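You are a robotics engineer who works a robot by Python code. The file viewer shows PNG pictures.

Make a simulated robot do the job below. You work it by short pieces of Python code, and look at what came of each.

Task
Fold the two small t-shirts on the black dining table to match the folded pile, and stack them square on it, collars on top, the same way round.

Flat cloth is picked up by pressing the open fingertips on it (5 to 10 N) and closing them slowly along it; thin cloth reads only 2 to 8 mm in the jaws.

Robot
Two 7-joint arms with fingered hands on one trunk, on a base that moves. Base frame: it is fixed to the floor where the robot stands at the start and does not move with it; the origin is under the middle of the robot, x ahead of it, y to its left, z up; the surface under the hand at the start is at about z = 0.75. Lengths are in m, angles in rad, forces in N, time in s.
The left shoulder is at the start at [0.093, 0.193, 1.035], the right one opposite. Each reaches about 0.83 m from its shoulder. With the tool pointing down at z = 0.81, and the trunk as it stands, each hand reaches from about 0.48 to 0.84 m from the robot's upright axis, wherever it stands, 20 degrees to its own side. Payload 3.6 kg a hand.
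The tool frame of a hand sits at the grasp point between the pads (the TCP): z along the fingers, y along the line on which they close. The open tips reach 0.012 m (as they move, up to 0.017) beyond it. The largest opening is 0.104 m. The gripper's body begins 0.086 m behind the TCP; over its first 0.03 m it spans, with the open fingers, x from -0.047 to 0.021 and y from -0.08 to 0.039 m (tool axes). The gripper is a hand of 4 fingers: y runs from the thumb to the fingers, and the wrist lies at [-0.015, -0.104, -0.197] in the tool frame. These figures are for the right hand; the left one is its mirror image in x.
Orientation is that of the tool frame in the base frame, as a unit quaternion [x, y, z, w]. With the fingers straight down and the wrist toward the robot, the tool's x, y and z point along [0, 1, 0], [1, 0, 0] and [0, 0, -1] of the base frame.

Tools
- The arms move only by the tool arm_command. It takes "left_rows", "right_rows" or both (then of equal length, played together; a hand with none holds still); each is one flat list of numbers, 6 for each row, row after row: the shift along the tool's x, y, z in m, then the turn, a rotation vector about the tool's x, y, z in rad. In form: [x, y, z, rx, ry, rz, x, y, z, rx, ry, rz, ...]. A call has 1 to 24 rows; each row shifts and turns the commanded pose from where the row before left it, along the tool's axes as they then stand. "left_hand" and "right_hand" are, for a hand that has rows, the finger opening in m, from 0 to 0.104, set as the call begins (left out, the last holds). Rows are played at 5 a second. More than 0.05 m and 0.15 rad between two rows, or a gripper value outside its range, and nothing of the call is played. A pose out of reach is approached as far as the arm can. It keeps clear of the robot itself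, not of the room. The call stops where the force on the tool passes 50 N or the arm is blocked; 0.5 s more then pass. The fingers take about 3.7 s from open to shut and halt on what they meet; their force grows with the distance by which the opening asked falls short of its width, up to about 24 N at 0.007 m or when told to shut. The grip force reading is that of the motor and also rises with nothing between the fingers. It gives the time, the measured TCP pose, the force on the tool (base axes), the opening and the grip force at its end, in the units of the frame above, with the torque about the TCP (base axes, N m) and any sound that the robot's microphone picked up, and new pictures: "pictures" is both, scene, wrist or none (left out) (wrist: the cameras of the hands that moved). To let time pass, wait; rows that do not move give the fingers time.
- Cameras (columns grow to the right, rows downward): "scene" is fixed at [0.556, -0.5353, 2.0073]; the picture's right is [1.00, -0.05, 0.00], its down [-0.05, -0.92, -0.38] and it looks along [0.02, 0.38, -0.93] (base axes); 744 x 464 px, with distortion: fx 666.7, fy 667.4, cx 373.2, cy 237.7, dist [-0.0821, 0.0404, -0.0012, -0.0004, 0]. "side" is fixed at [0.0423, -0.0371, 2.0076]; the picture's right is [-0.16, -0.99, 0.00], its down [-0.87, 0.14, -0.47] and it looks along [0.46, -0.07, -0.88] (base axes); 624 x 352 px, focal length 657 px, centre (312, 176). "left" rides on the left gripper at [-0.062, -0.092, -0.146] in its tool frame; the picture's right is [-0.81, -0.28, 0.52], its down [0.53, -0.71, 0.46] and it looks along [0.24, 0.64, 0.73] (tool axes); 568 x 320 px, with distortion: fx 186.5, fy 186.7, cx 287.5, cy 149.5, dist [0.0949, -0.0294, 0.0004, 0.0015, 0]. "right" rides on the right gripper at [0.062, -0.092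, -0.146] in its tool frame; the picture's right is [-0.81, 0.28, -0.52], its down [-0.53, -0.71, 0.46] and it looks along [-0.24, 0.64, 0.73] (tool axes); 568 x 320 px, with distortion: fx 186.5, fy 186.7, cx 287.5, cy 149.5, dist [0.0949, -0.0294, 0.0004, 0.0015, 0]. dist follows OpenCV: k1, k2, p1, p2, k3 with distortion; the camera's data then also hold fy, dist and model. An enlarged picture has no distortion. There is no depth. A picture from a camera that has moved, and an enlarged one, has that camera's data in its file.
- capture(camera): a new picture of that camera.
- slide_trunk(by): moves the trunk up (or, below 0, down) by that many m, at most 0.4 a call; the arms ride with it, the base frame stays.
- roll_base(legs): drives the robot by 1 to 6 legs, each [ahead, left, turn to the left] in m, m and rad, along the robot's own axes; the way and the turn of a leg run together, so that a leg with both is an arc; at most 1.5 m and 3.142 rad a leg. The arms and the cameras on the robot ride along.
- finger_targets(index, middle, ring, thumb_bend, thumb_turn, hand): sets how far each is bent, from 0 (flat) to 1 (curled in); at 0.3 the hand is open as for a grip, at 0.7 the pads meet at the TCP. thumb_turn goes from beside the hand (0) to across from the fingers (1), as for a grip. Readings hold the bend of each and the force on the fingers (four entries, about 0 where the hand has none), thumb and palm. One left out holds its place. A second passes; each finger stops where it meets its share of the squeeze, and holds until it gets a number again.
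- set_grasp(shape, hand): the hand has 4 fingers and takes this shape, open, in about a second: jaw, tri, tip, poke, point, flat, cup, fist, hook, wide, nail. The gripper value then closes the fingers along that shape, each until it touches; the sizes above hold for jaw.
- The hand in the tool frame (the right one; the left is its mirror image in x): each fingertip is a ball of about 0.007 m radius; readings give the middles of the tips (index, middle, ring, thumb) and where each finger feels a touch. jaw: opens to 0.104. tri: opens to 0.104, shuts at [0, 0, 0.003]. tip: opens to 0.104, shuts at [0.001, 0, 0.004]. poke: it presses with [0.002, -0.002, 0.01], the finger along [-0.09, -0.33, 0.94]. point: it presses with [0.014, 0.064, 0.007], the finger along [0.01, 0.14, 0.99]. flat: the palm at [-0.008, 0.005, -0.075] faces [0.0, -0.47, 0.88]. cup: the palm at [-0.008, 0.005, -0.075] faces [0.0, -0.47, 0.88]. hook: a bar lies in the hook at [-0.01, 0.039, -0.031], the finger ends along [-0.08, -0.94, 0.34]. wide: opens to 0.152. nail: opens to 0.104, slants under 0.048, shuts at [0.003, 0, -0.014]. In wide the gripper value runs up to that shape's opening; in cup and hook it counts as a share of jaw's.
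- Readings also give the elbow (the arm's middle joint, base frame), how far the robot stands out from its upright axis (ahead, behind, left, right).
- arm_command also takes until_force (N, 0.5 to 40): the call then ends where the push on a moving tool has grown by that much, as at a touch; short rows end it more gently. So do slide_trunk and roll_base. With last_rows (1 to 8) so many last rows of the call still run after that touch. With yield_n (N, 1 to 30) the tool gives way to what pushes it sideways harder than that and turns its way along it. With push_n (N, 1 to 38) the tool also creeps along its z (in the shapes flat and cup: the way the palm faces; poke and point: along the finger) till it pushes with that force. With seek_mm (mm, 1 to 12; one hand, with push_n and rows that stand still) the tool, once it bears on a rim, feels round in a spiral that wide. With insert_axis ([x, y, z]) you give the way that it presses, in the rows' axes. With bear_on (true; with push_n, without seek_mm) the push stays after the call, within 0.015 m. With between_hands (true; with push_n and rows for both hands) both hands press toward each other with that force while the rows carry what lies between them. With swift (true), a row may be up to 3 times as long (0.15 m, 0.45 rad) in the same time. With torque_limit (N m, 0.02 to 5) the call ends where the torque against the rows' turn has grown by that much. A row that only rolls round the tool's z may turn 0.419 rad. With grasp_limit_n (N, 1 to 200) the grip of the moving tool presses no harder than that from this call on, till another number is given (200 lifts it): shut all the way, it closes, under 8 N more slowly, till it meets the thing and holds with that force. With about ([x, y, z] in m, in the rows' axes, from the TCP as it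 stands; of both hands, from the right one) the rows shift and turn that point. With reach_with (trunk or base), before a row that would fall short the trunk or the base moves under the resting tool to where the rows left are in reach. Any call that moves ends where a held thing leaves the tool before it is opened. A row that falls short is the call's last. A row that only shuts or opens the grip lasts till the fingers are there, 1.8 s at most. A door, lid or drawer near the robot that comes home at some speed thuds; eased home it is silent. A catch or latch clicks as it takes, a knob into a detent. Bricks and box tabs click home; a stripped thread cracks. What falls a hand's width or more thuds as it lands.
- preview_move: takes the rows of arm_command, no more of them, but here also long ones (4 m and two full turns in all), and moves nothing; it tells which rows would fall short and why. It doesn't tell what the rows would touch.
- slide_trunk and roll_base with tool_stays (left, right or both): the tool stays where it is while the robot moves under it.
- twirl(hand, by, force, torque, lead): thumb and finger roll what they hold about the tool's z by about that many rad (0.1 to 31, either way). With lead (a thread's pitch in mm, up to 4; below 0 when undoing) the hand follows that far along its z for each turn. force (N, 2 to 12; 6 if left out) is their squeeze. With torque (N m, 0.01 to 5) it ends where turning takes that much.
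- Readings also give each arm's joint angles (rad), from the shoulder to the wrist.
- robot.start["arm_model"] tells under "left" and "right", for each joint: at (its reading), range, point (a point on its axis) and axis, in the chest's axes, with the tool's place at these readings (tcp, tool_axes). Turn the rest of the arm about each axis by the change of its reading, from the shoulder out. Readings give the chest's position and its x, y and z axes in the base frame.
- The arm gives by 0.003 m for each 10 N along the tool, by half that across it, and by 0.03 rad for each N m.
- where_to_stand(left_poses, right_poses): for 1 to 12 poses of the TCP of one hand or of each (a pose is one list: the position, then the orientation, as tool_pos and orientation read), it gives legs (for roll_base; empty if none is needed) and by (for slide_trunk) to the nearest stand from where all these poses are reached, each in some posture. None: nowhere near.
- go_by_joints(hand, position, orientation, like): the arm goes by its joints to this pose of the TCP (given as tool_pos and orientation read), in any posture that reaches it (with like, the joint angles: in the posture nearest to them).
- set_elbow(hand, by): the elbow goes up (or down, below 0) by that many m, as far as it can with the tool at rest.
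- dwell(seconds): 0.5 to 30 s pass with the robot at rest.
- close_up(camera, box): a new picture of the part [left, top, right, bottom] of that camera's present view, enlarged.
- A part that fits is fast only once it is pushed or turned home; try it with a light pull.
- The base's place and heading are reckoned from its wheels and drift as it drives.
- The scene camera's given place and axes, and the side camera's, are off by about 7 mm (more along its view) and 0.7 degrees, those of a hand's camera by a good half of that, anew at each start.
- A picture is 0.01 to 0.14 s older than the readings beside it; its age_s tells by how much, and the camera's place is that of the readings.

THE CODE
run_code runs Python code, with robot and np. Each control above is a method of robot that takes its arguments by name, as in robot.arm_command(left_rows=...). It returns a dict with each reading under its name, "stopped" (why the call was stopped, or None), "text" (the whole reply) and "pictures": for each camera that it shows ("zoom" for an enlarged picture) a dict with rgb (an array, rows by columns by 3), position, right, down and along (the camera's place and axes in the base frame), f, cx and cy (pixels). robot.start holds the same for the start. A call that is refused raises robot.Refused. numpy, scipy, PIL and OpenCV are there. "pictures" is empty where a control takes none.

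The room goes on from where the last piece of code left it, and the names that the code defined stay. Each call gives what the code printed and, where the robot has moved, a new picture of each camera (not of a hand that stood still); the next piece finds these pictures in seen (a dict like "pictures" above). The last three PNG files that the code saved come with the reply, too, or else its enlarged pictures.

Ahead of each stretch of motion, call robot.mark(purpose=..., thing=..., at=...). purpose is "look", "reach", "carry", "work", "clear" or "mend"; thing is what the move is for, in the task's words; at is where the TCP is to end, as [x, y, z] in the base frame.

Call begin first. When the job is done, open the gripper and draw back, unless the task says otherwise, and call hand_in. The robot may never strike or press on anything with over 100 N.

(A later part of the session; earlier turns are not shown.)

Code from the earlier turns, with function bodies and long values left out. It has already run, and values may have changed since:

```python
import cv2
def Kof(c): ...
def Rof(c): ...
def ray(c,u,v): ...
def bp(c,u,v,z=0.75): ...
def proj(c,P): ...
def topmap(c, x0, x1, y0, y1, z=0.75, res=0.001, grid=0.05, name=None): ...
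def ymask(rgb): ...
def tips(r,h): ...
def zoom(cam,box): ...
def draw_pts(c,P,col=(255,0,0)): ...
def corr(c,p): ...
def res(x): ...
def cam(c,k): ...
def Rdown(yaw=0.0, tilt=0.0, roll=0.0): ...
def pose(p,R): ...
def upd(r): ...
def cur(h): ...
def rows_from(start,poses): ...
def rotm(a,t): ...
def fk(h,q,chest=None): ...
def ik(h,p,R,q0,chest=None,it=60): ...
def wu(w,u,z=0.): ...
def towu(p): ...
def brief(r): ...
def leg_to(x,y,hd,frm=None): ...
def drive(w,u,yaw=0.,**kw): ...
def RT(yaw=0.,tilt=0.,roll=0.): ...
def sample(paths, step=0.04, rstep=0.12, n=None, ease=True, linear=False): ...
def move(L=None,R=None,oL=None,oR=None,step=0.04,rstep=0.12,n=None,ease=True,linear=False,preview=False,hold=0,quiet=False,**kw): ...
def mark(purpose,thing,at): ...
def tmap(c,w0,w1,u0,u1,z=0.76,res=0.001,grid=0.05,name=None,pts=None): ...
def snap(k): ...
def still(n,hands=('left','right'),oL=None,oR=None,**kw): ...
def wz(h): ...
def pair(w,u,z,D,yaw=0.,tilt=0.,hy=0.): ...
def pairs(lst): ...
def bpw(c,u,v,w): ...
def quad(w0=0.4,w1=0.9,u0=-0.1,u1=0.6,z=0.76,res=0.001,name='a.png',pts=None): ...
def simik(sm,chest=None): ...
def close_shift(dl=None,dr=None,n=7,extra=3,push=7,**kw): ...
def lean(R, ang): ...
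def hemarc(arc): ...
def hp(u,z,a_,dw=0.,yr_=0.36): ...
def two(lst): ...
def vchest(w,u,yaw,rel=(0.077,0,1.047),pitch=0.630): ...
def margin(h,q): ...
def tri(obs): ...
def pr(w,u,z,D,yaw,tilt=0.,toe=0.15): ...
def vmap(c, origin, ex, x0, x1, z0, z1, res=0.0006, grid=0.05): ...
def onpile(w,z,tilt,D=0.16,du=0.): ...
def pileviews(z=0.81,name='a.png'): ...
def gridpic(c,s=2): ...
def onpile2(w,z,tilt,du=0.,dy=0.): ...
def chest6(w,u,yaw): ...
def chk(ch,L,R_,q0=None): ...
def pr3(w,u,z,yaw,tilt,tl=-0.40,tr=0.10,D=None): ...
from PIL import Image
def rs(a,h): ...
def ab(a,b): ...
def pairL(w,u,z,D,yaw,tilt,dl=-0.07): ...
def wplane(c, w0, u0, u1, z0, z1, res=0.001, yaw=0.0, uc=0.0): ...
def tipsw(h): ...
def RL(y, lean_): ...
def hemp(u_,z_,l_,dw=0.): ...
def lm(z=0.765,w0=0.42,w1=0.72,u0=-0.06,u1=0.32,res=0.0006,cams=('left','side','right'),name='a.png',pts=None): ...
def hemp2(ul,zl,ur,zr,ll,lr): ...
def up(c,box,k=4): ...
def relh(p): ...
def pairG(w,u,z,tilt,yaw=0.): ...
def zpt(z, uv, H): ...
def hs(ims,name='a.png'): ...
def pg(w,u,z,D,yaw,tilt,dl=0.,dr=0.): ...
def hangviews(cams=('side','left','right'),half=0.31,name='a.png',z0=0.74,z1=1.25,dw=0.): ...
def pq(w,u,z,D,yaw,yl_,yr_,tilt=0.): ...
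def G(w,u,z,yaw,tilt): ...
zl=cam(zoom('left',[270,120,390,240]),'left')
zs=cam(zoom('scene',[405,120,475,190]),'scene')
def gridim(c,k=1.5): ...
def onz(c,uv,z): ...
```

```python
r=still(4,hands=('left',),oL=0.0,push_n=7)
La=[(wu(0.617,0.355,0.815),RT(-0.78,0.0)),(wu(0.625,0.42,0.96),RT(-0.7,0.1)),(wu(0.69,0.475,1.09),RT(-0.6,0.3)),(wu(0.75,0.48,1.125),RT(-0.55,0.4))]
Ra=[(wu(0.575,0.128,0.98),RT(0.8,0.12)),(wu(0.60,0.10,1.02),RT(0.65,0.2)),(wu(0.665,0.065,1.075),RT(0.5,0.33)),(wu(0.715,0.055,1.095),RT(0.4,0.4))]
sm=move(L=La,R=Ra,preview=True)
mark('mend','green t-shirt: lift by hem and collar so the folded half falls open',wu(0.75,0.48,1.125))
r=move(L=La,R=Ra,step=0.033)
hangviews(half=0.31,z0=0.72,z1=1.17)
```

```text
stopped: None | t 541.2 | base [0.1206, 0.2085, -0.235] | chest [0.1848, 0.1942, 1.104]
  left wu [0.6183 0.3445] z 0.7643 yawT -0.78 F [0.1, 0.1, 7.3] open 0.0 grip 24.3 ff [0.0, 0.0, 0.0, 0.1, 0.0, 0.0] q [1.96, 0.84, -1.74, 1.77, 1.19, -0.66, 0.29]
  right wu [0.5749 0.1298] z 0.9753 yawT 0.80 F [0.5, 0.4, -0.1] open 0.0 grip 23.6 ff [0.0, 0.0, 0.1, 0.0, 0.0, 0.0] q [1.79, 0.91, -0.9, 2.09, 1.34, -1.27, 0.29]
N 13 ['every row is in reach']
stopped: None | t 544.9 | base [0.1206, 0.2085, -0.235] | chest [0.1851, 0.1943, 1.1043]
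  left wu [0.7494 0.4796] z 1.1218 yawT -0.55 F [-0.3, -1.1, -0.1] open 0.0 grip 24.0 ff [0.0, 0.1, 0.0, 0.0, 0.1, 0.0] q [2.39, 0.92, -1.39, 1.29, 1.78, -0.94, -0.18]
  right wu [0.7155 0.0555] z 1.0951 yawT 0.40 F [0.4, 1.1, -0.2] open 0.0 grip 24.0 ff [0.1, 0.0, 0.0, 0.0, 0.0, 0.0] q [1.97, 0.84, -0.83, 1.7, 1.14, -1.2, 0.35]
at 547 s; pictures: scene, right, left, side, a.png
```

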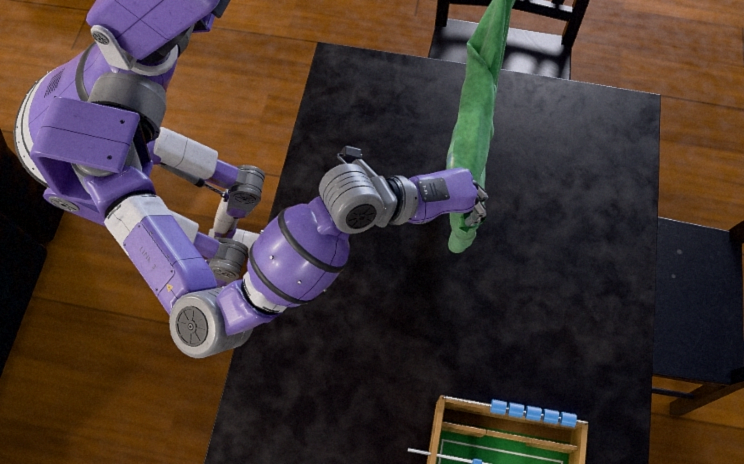

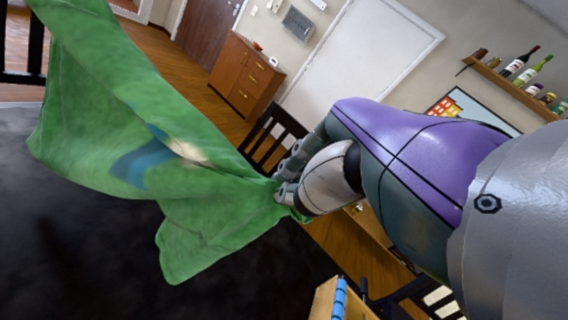

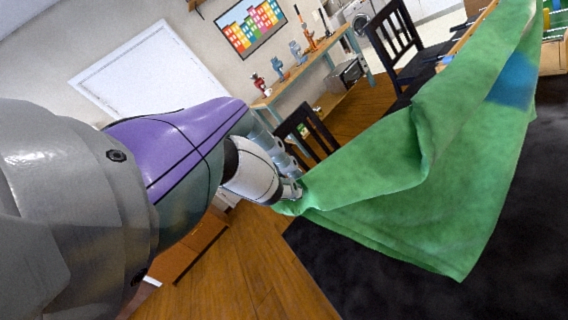

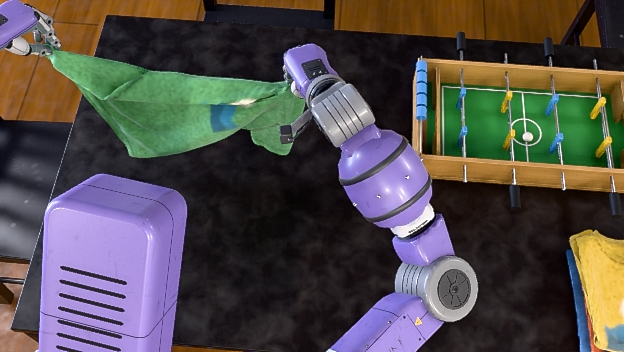

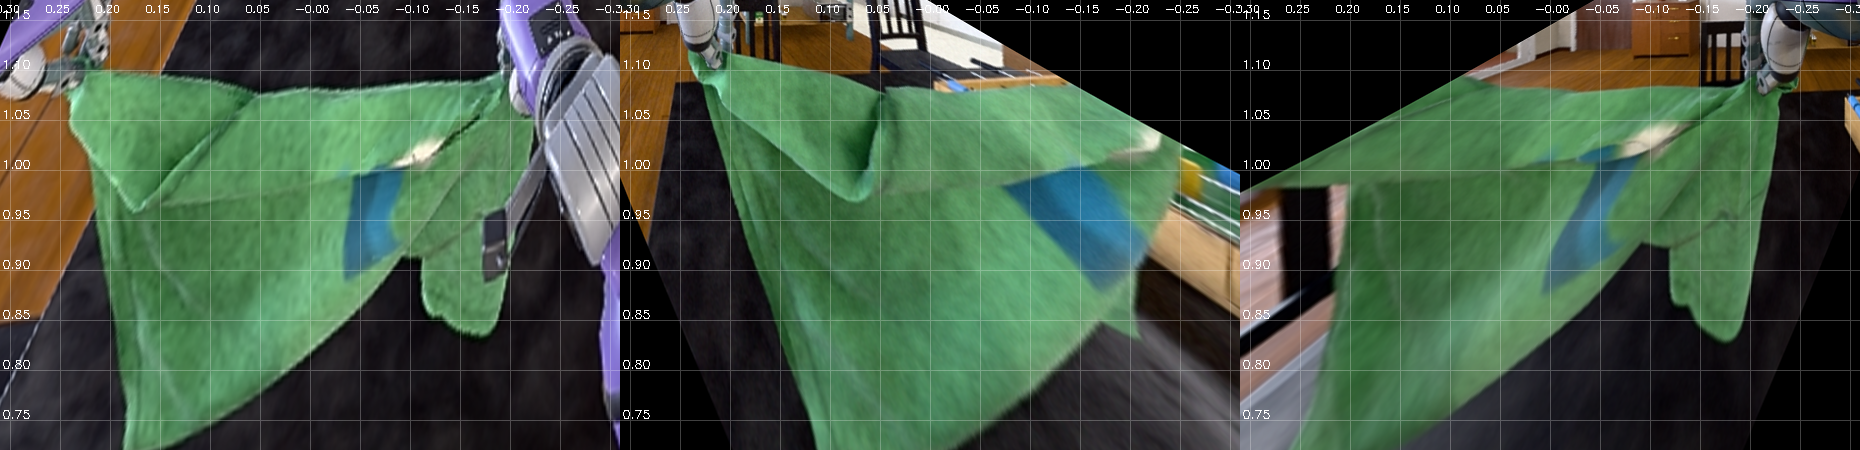

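```python
cs={k:snap(k) for k in('scene','side','left','right')}
hs([up(cs['side'],[20,20,330,180],3),up(cs['scene'],[420,0,540,270],2)],'a.png')
Image.fromarray(np.vstack([up(cs['left'],[240,0,568,300],3)[:,:960],])).save('b.png')
Image.fromarray(up(cs['right'],[0,0,330,300],3)).save('c.png')
print(tri([(cs['side'],(131,157)),(cs['left'],(461,281)),(cs['right'],(27,146))]))
print(tri([(cs['side'],(285,154)),(cs['right'],(172,284))]))
```

```text
(array([0.7048, 0.4051, 0.8209]), array([3. , 3.8, 2.5]))
(array([0.7048, 0.0828, 0.8715]), array([1.4, 2. ]))
at 547 s; pictures: a.png, b.png, c.png
```

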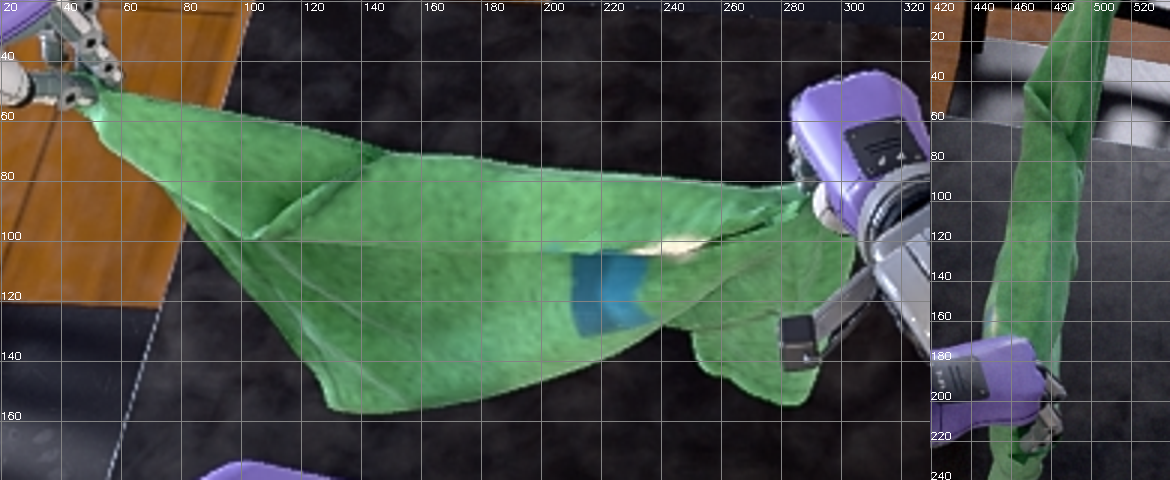

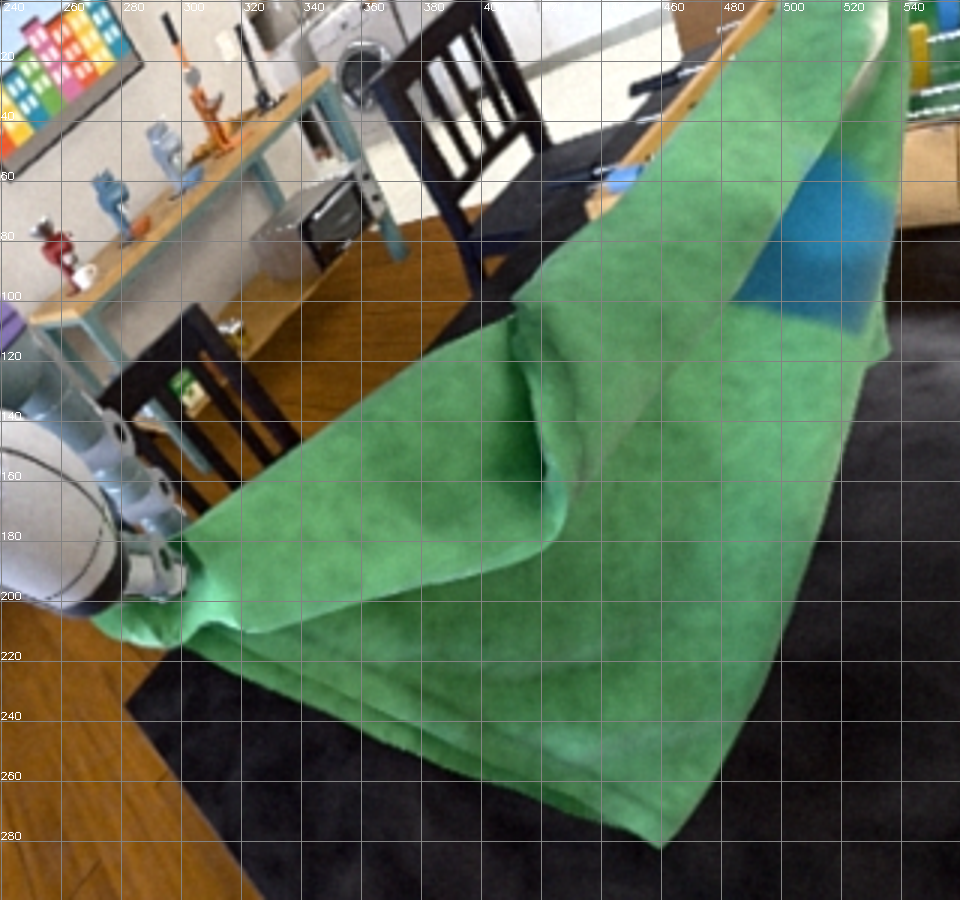

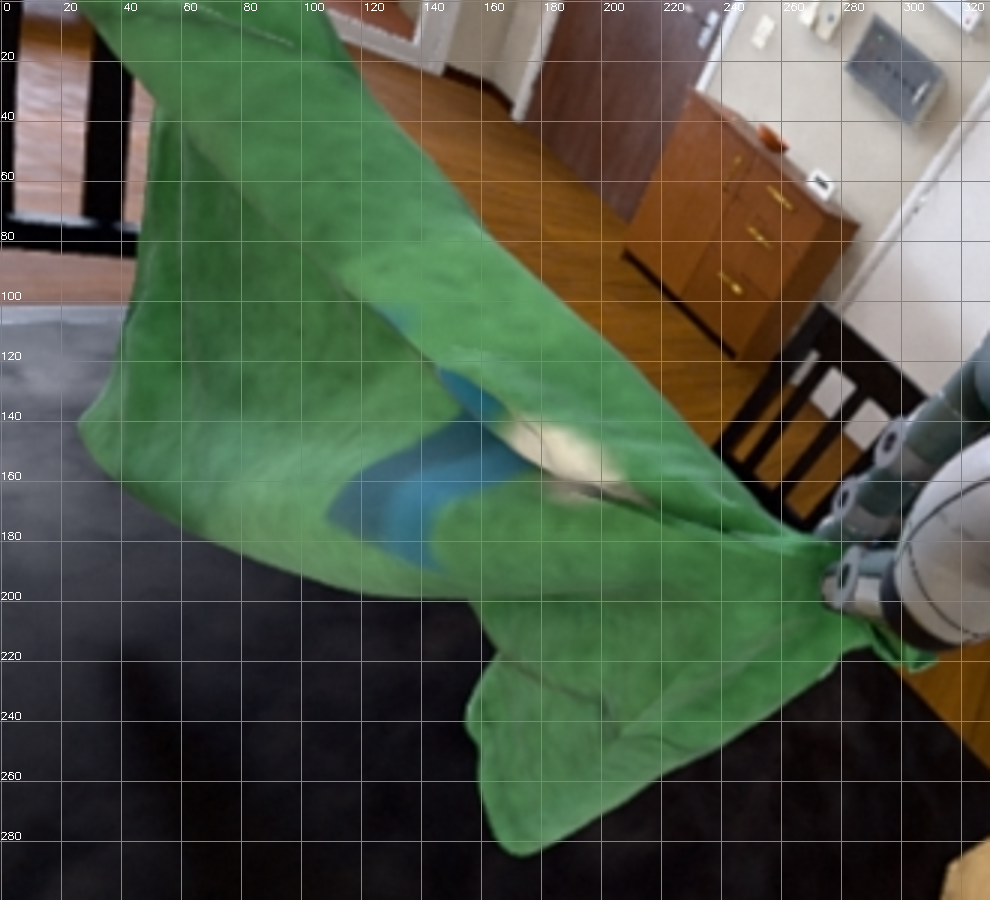

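```python
La=[(wu(0.765,0.47,1.085),RT(-0.55,0.42)),(wu(0.75,0.468,1.045),RT(-0.55,0.38)),(wu(0.63,0.465,0.93),RT(-0.55,0.2)),(wu(0.505,0.455,0.805),RT(-0.55,0.03))]
Ra=[(wu(0.73,0.056,1.07),RT(0.4,0.4)),(wu(0.72,0.056,1.045),RT(0.4,0.37)),(wu(0.655,0.06,0.995),RT(0.4,0.28)),(wu(0.59,0.085,0.95),RT(0.4,0.18))]
print([round(np.linalg.norm(a[0]-b[0]),3) for a,b in zip(La,Ra)])
sm=move(L=La,R=Ra,preview=True)
mark('mend','green t-shirt: lay the hem down',wu(0.505,0.455,0.805))
r=move(L=La,R=Ra,step=0.033)
quad(0.40,0.90,0.0,0.6,z=0.762,res=0.0009)
```

```text
[np.float64(0.416), np.float64(0.413), np.float64(0.411), np.float64(0.406)]
N 13 ['every row is in reach']
stopped: None | t 550.2 | base [0.1206, 0.2085, -0.235] | chest [0.1852, 0.1942, 1.1043]
  left wu [0.5046 0.455 ] z 0.8045 yawT -0.55 F [-0.2, -0.8, 0.2] open 0.0 grip 24.1 ff [0.1, 0.1, 0.0, 0.0, 0.0, 0.0] q [1.92, 1.4, -1.69, 2.29, 0.97, -0.73, 0.55]
  right wu [0.5896 0.0849] z 0.949 yawT 0.40 F [0.3, 0.5, -0.4] open 0.0 grip 24.1 ff [0.1, 0.1, 0.0, 0.0, 0.0, 0.0] q [1.69, 1.02, -0.91, 2.22, 1.01, -1.27, 0.7]
at 551 s; pictures: scene, right, left, side, a.png
```

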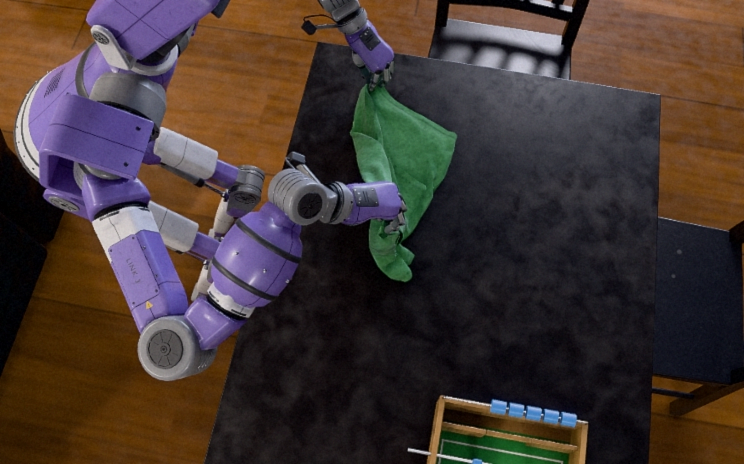

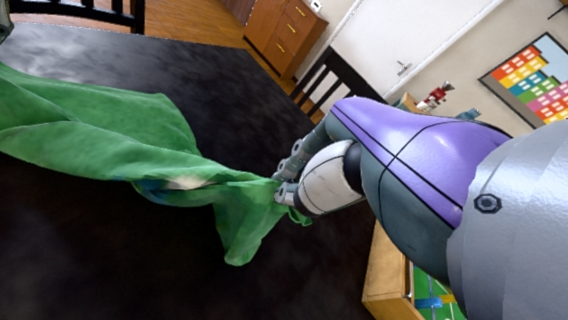

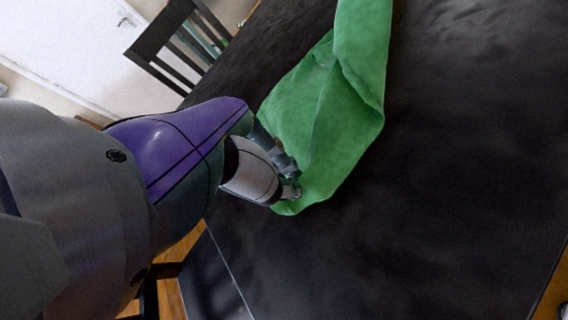

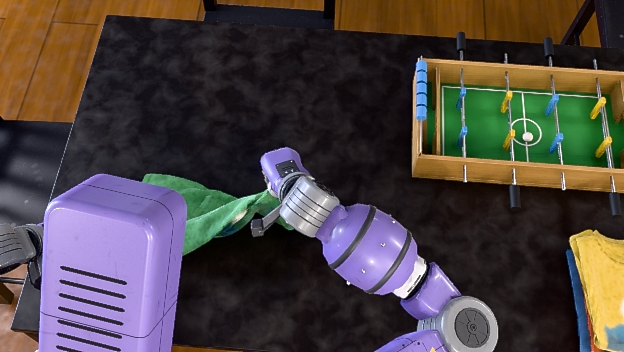

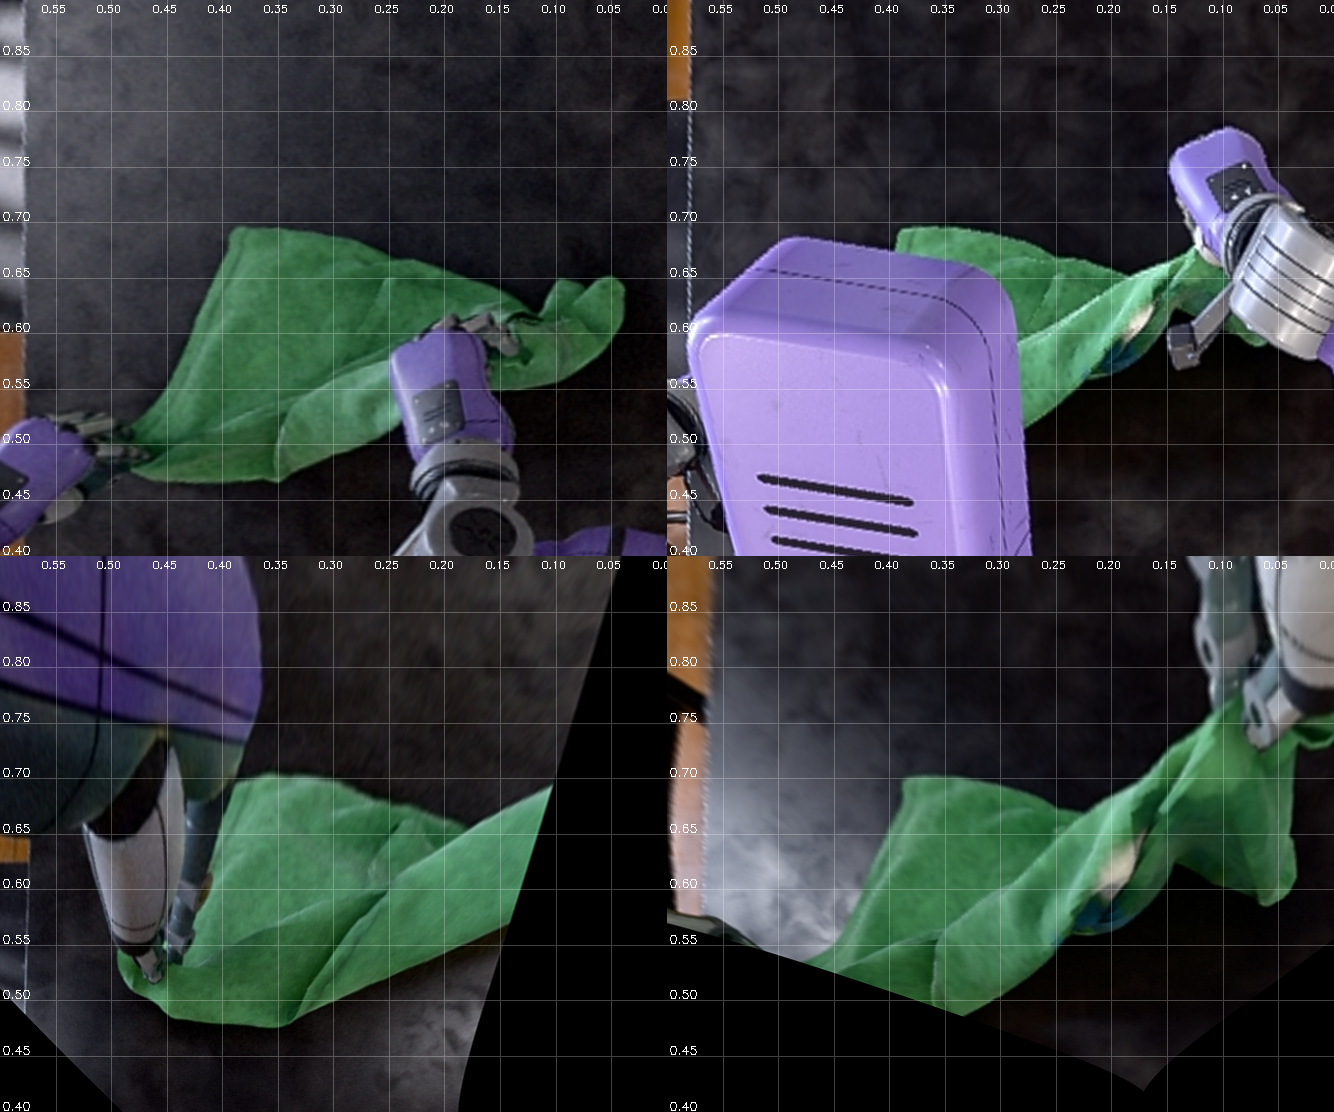

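```python
zs=cam(zoom('scene',[345,80,480,200]),'scene')
Image.fromarray(rs(zs['rgb'],900)).save('a.png')
zl=cam(zoom('left',[230,10,420,220]),'left')
Image.fromarray(rs(zl['rgb'],800)).save('b.png')
```

```text
at 551 s; pictures: a.png, b.png
```

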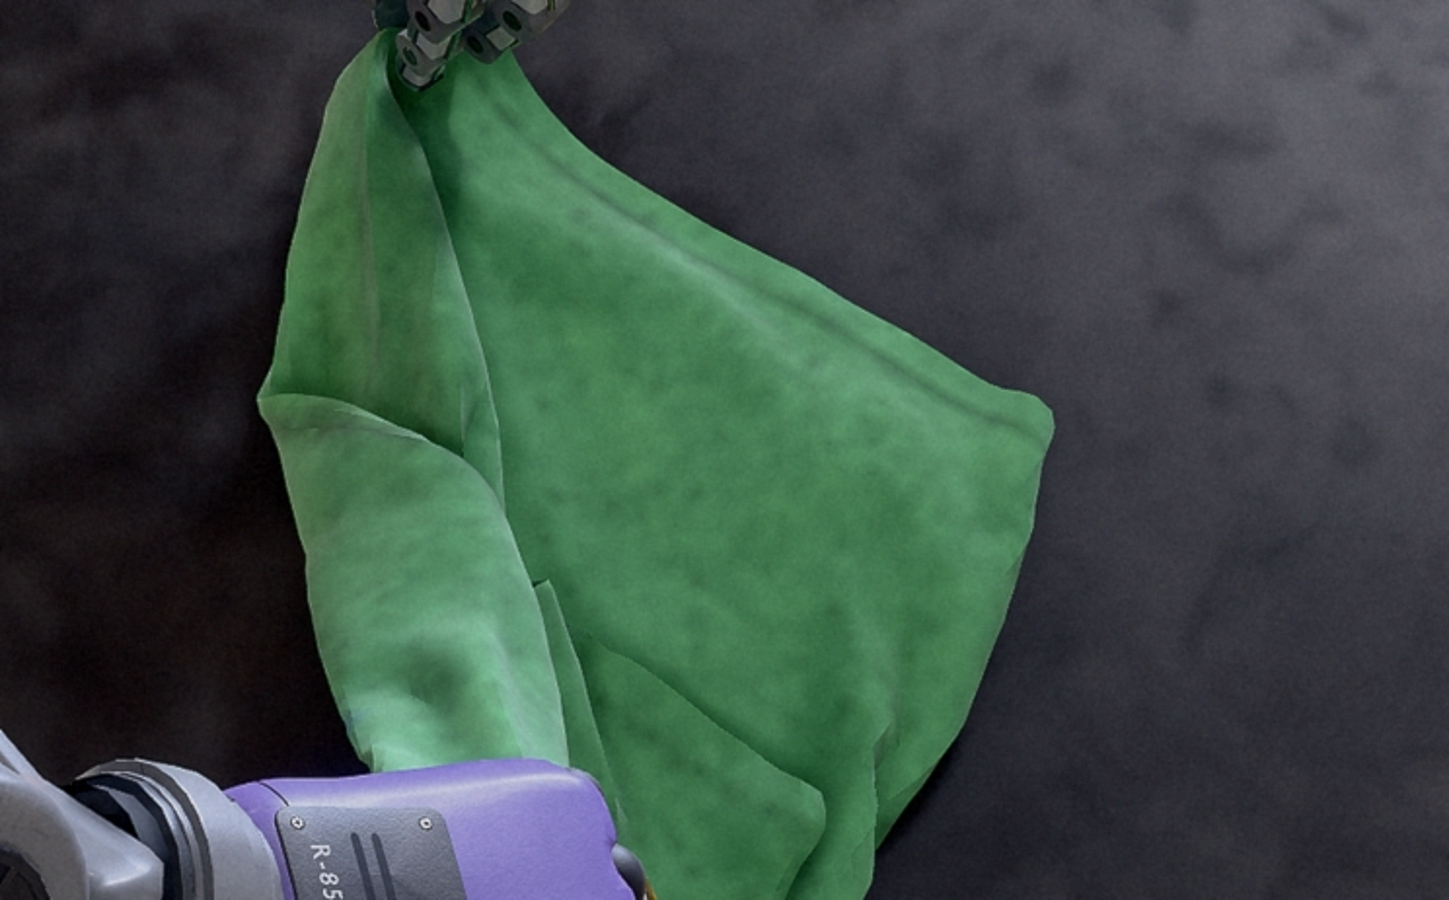

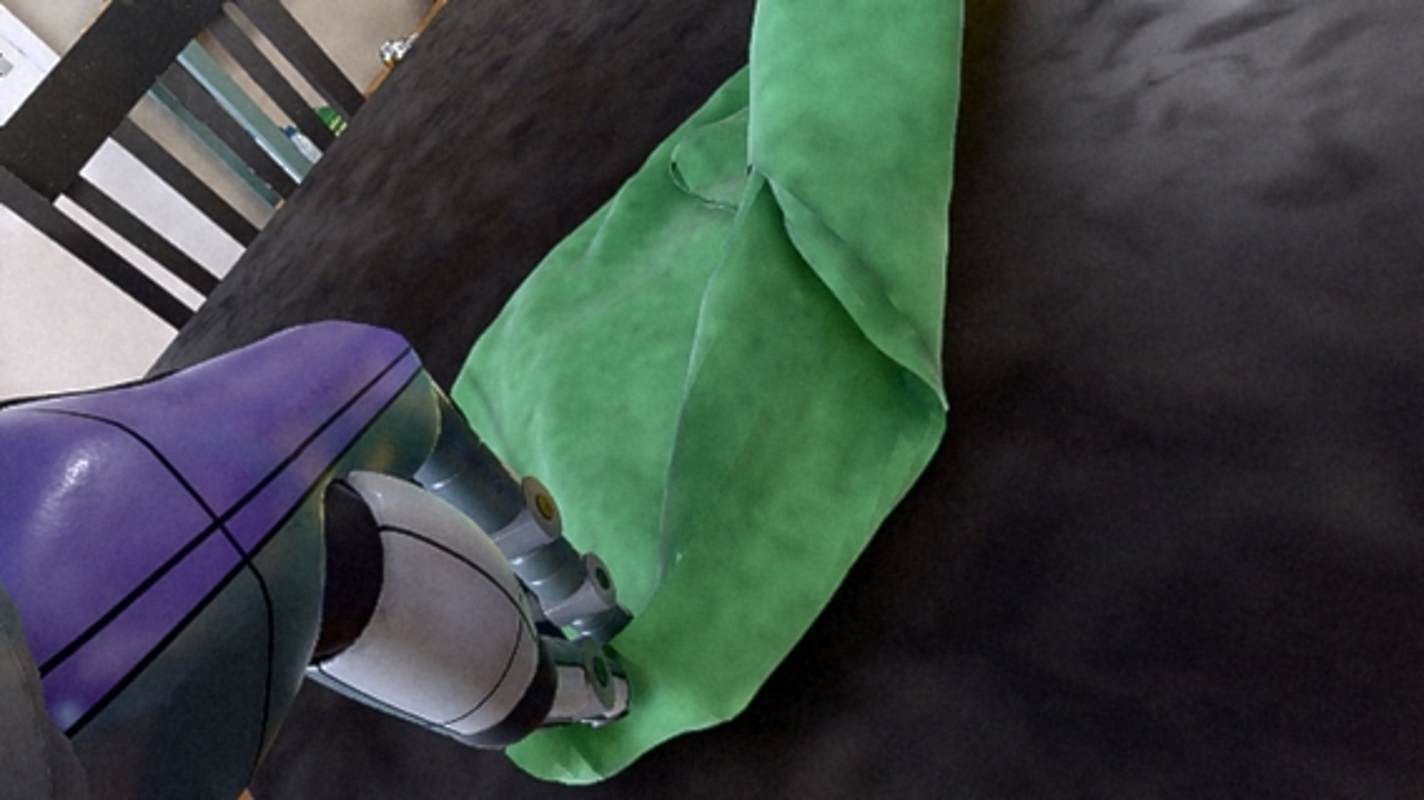

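```python
mark('mend','green t-shirt: far hem corner',wu(0.655,0.365,0.765))
r=move(L=[(wu(0.497,0.462,0.80),RT(-0.55,0.0))],oL=0.036,n=4,ease=False,quiet=True)
r=move(L=[(wu(0.50,0.468,0.835),RT(-0.52,0.0)),(wu(0.58,0.425,0.865),RT(-0.4,0.0)),(wu(0.652,0.368,0.81),RT(-0.3,0.0))])
print(tipsw('left'))
cl=snap('left'); zc=cam(zoom('scene',[380,90,480,200]),'scene')
Image.fromarray(np.hstack([tmap(c_,0.54,0.75,0.22,0.47,z=0.76,res=0.0003,grid=0.02) for c_ in(cl,zc)])).save('a.png')
```

```text
stopped: None | t 554.5 | base [0.1206, 0.2085, -0.235] | chest [0.1852, 0.1943, 1.1032]
  left wu [0.6529 0.3682] z 0.8092 yawT -0.30 F [0.1, -0.1, 0.0] open 0.0381 grip 0.1 ff [0.0, 0.0, 0.0, 0.0, 0.0, 0.0] q [2.0, 0.82, -1.64, 1.8, 0.95, -0.96, 0.88]
  right wu [0.5897 0.0848] z 0.9494 yawT 0.40 F [0.3, 0.5, 0.0] open 0.0 grip 24.0 ff [0.1, 0.1, 0.0, 0.1, 0.0, 0.1] q [1.69, 1.02, -0.91, 2.22, 1.02, -1.27, 0.7]
[[0.675, 0.356, 0.805], [0.68, 0.371, 0.805], [0.685, 0.388, 0.808], [0.627, 0.376, 0.807]]
at 554 s; pictures: scene, left, side, a.png
```

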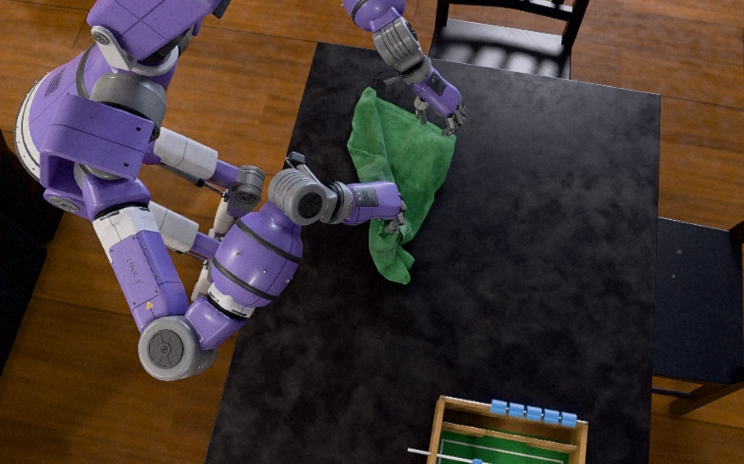

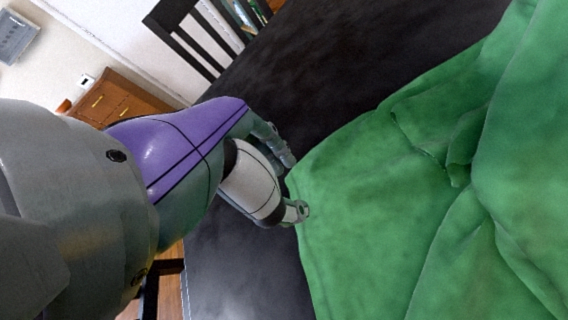

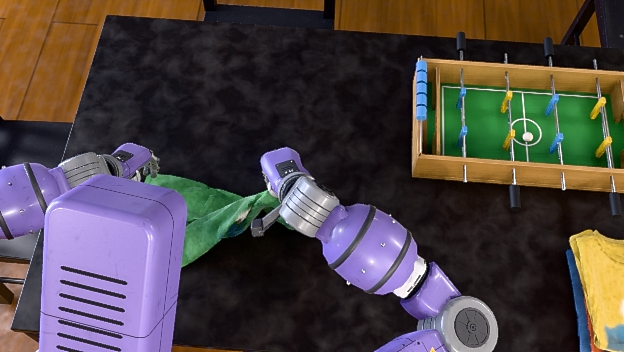

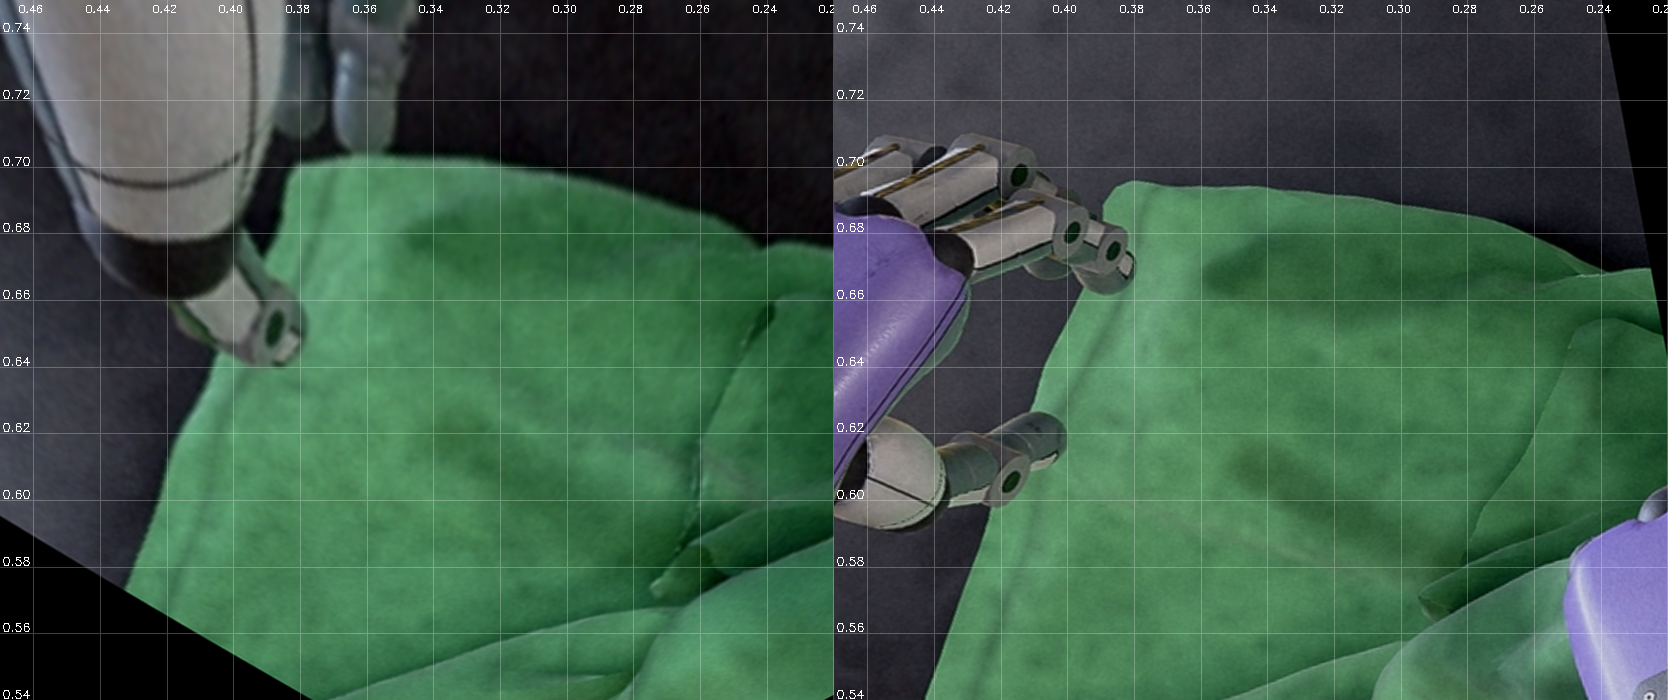

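```python
r=move(L=[(wu(0.657,0.366,0.777),RT(-0.3,0.0))],step=0.02,quiet=True)
r=still(6,hands=('left',),push_n=7)
r=still(4,hands=('left',),oL=0.0,push_n=7)
La=[(wu(0.66,0.372,0.815),RT(-0.3,0.0)),(wu(0.675,0.42,0.97),RT(-0.3,0.15)),(wu(0.745,0.447,1.12),RT(-0.25,0.42)),(wu(0.81,0.448,1.165),RT(-0.2,0.58))]
Ra=[(wu(0.592,0.084,0.96),RT(0.4,0.18)),(wu(0.65,0.07,1.04),RT(0.35,0.3)),(wu(0.765,0.065,1.135),RT(0.25,0.5)),(wu(0.84,0.062,1.17),RT(0.2,0.62))]
print([round(np.linalg.norm(a[0]-b[0]),3) for a,b in zip(La,Ra)])
sm=move(L=La,R=Ra,preview=True)
mark('mend','green t-shirt: lift by hem and collar so it hangs flat',wu(0.81,0.448,1.165))
r=move(L=La,R=Ra,step=0.033)
hangviews(half=0.31,z0=0.72,z1=1.22)
```

```text
stopped: None | t 556.7 | base [0.1206, 0.2085, -0.235] | chest [0.1845, 0.1943, 1.1043]
  left wu [0.6574 0.3657] z 0.7649 yawT -0.31 F [-0.8, 0.0, 6.6] open 0.0301 grip 0.7 ff [0.0, 0.0, 0.0, 0.1, 0.0, 0.0] q [1.92, 0.79, -1.68, 1.74, 0.83, -0.86, 0.92]
  right wu [0.5893 0.0846] z 0.9495 yawT 0.40 F [0.2, 0.6, -0.1] open 0.0 grip 23.6 ff [0.0, 0.1, 0.0, 0.0, 0.0, 0.1] q [1.69, 1.02, -0.91, 2.22, 1.01, -1.27, 0.7]
stopped: None | t 558.2 | base [0.1206, 0.2085, -0.235] | chest [0.1843, 0.1943, 1.1043]
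  left wu [0.6572 0.3655] z 0.7627 yawT -0.31 F [-2.4, 0.5, 9.5] open 0.0101 grip 23.1 ff [0.1, 0.0, 0.0, 0.1, 0.0, 0.1] q [1.91, 0.79, -1.68, 1.74, 0.82, -0.86, 0.93]
  right wu [0.5889 0.0845] z 0.9496 yawT 0.40 F [0.2, 0.5, -0.1] open 0.0 grip 23.8 ff [0.0, 0.1, 0.0, 0.0, 0.1, 0.0] q [1.69, 1.02, -0.91, 2.22, 1.01, -1.27, 0.7]
[np.float64(0.33), np.float64(0.358), np.float64(0.383), np.float64(0.387)]
N 14 ['every row is in reach']
stopped: None | t 563.0 | base [0.1206, 0.2085, -0.235] | chest [0.1855, 0.1942, 1.1025]
  left wu [0.8134 0.4484] z 1.1593 yawT -0.20 F [0.0, -0.8, -0.4] open 0.0003 grip 24.2 ff [0.0, 0.1, 0.0, 0.0, 0.0, 0.0] q [2.39, 0.76, -1.37, 1.29, 1.18, -0.84, 0.46]
  right wu [0.8403 0.0636] z 1.1709 yawT 0.20 F [0.0, 1.3, -0.4] open 0.0 grip 23.8 ff [0.0, 0.0, 0.0, 0.0, 0.0, 0.1] q [2.13, 0.52, -0.86, 1.2, 0.83, -1.0, 0.34]
at 565 s; pictures: scene, right, left, side, a.png
```

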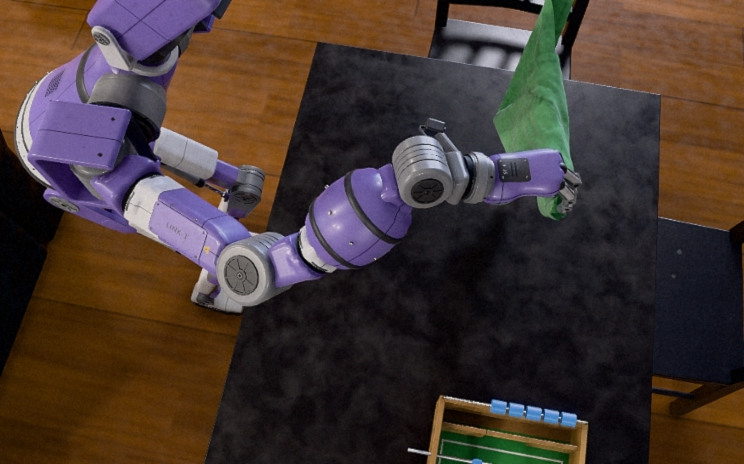

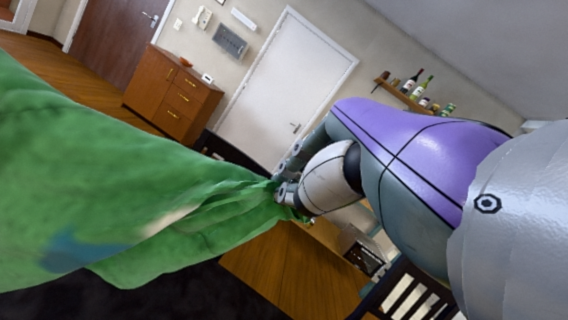

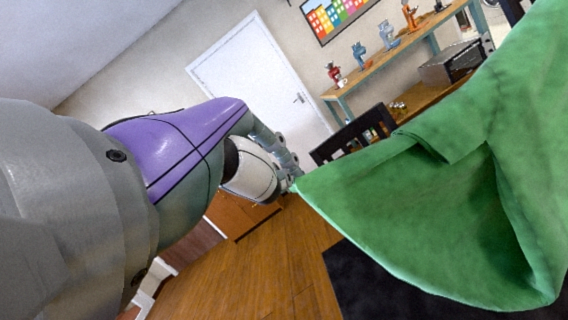

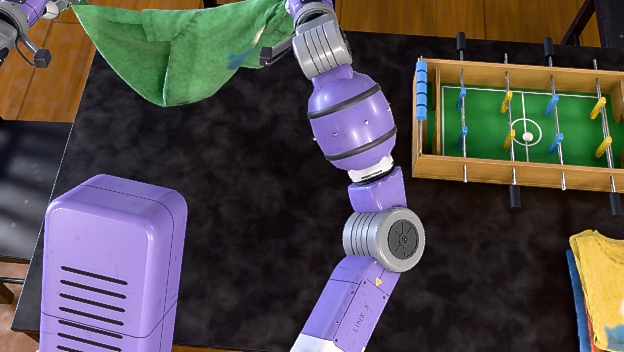

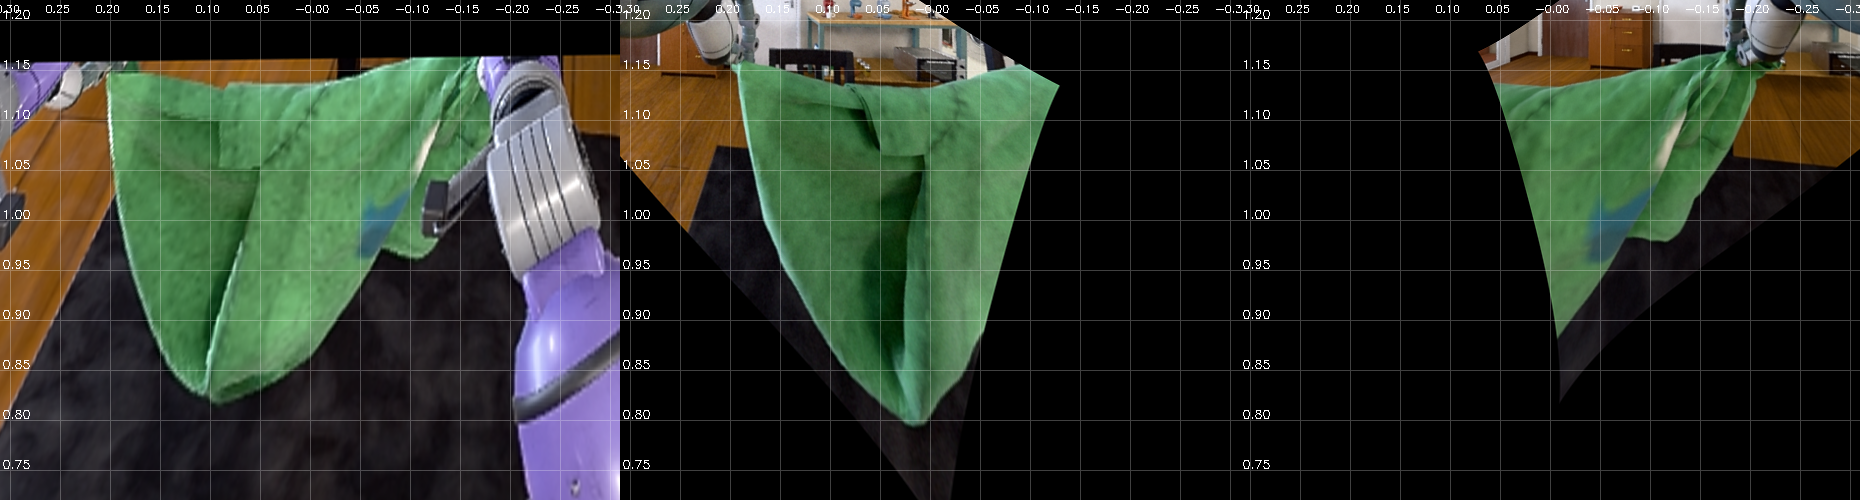

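```python
Image.fromarray(rs(zoom('left',[290,0,568,320])['rgb'],800)).save('a.png')
Image.fromarray(np.vstack([rs(zoom('side',[60,0,320,120])['rgb'],620)])).save('b.png')
hs([rs(zoom('scene',[480,0,600,230])['rgb'],560),rs(zoom('right',[0,50,330,310])['rgb'],560)],'c.png')
```

```text
at 566 s; pictures: a.png, b.png, c.png
```

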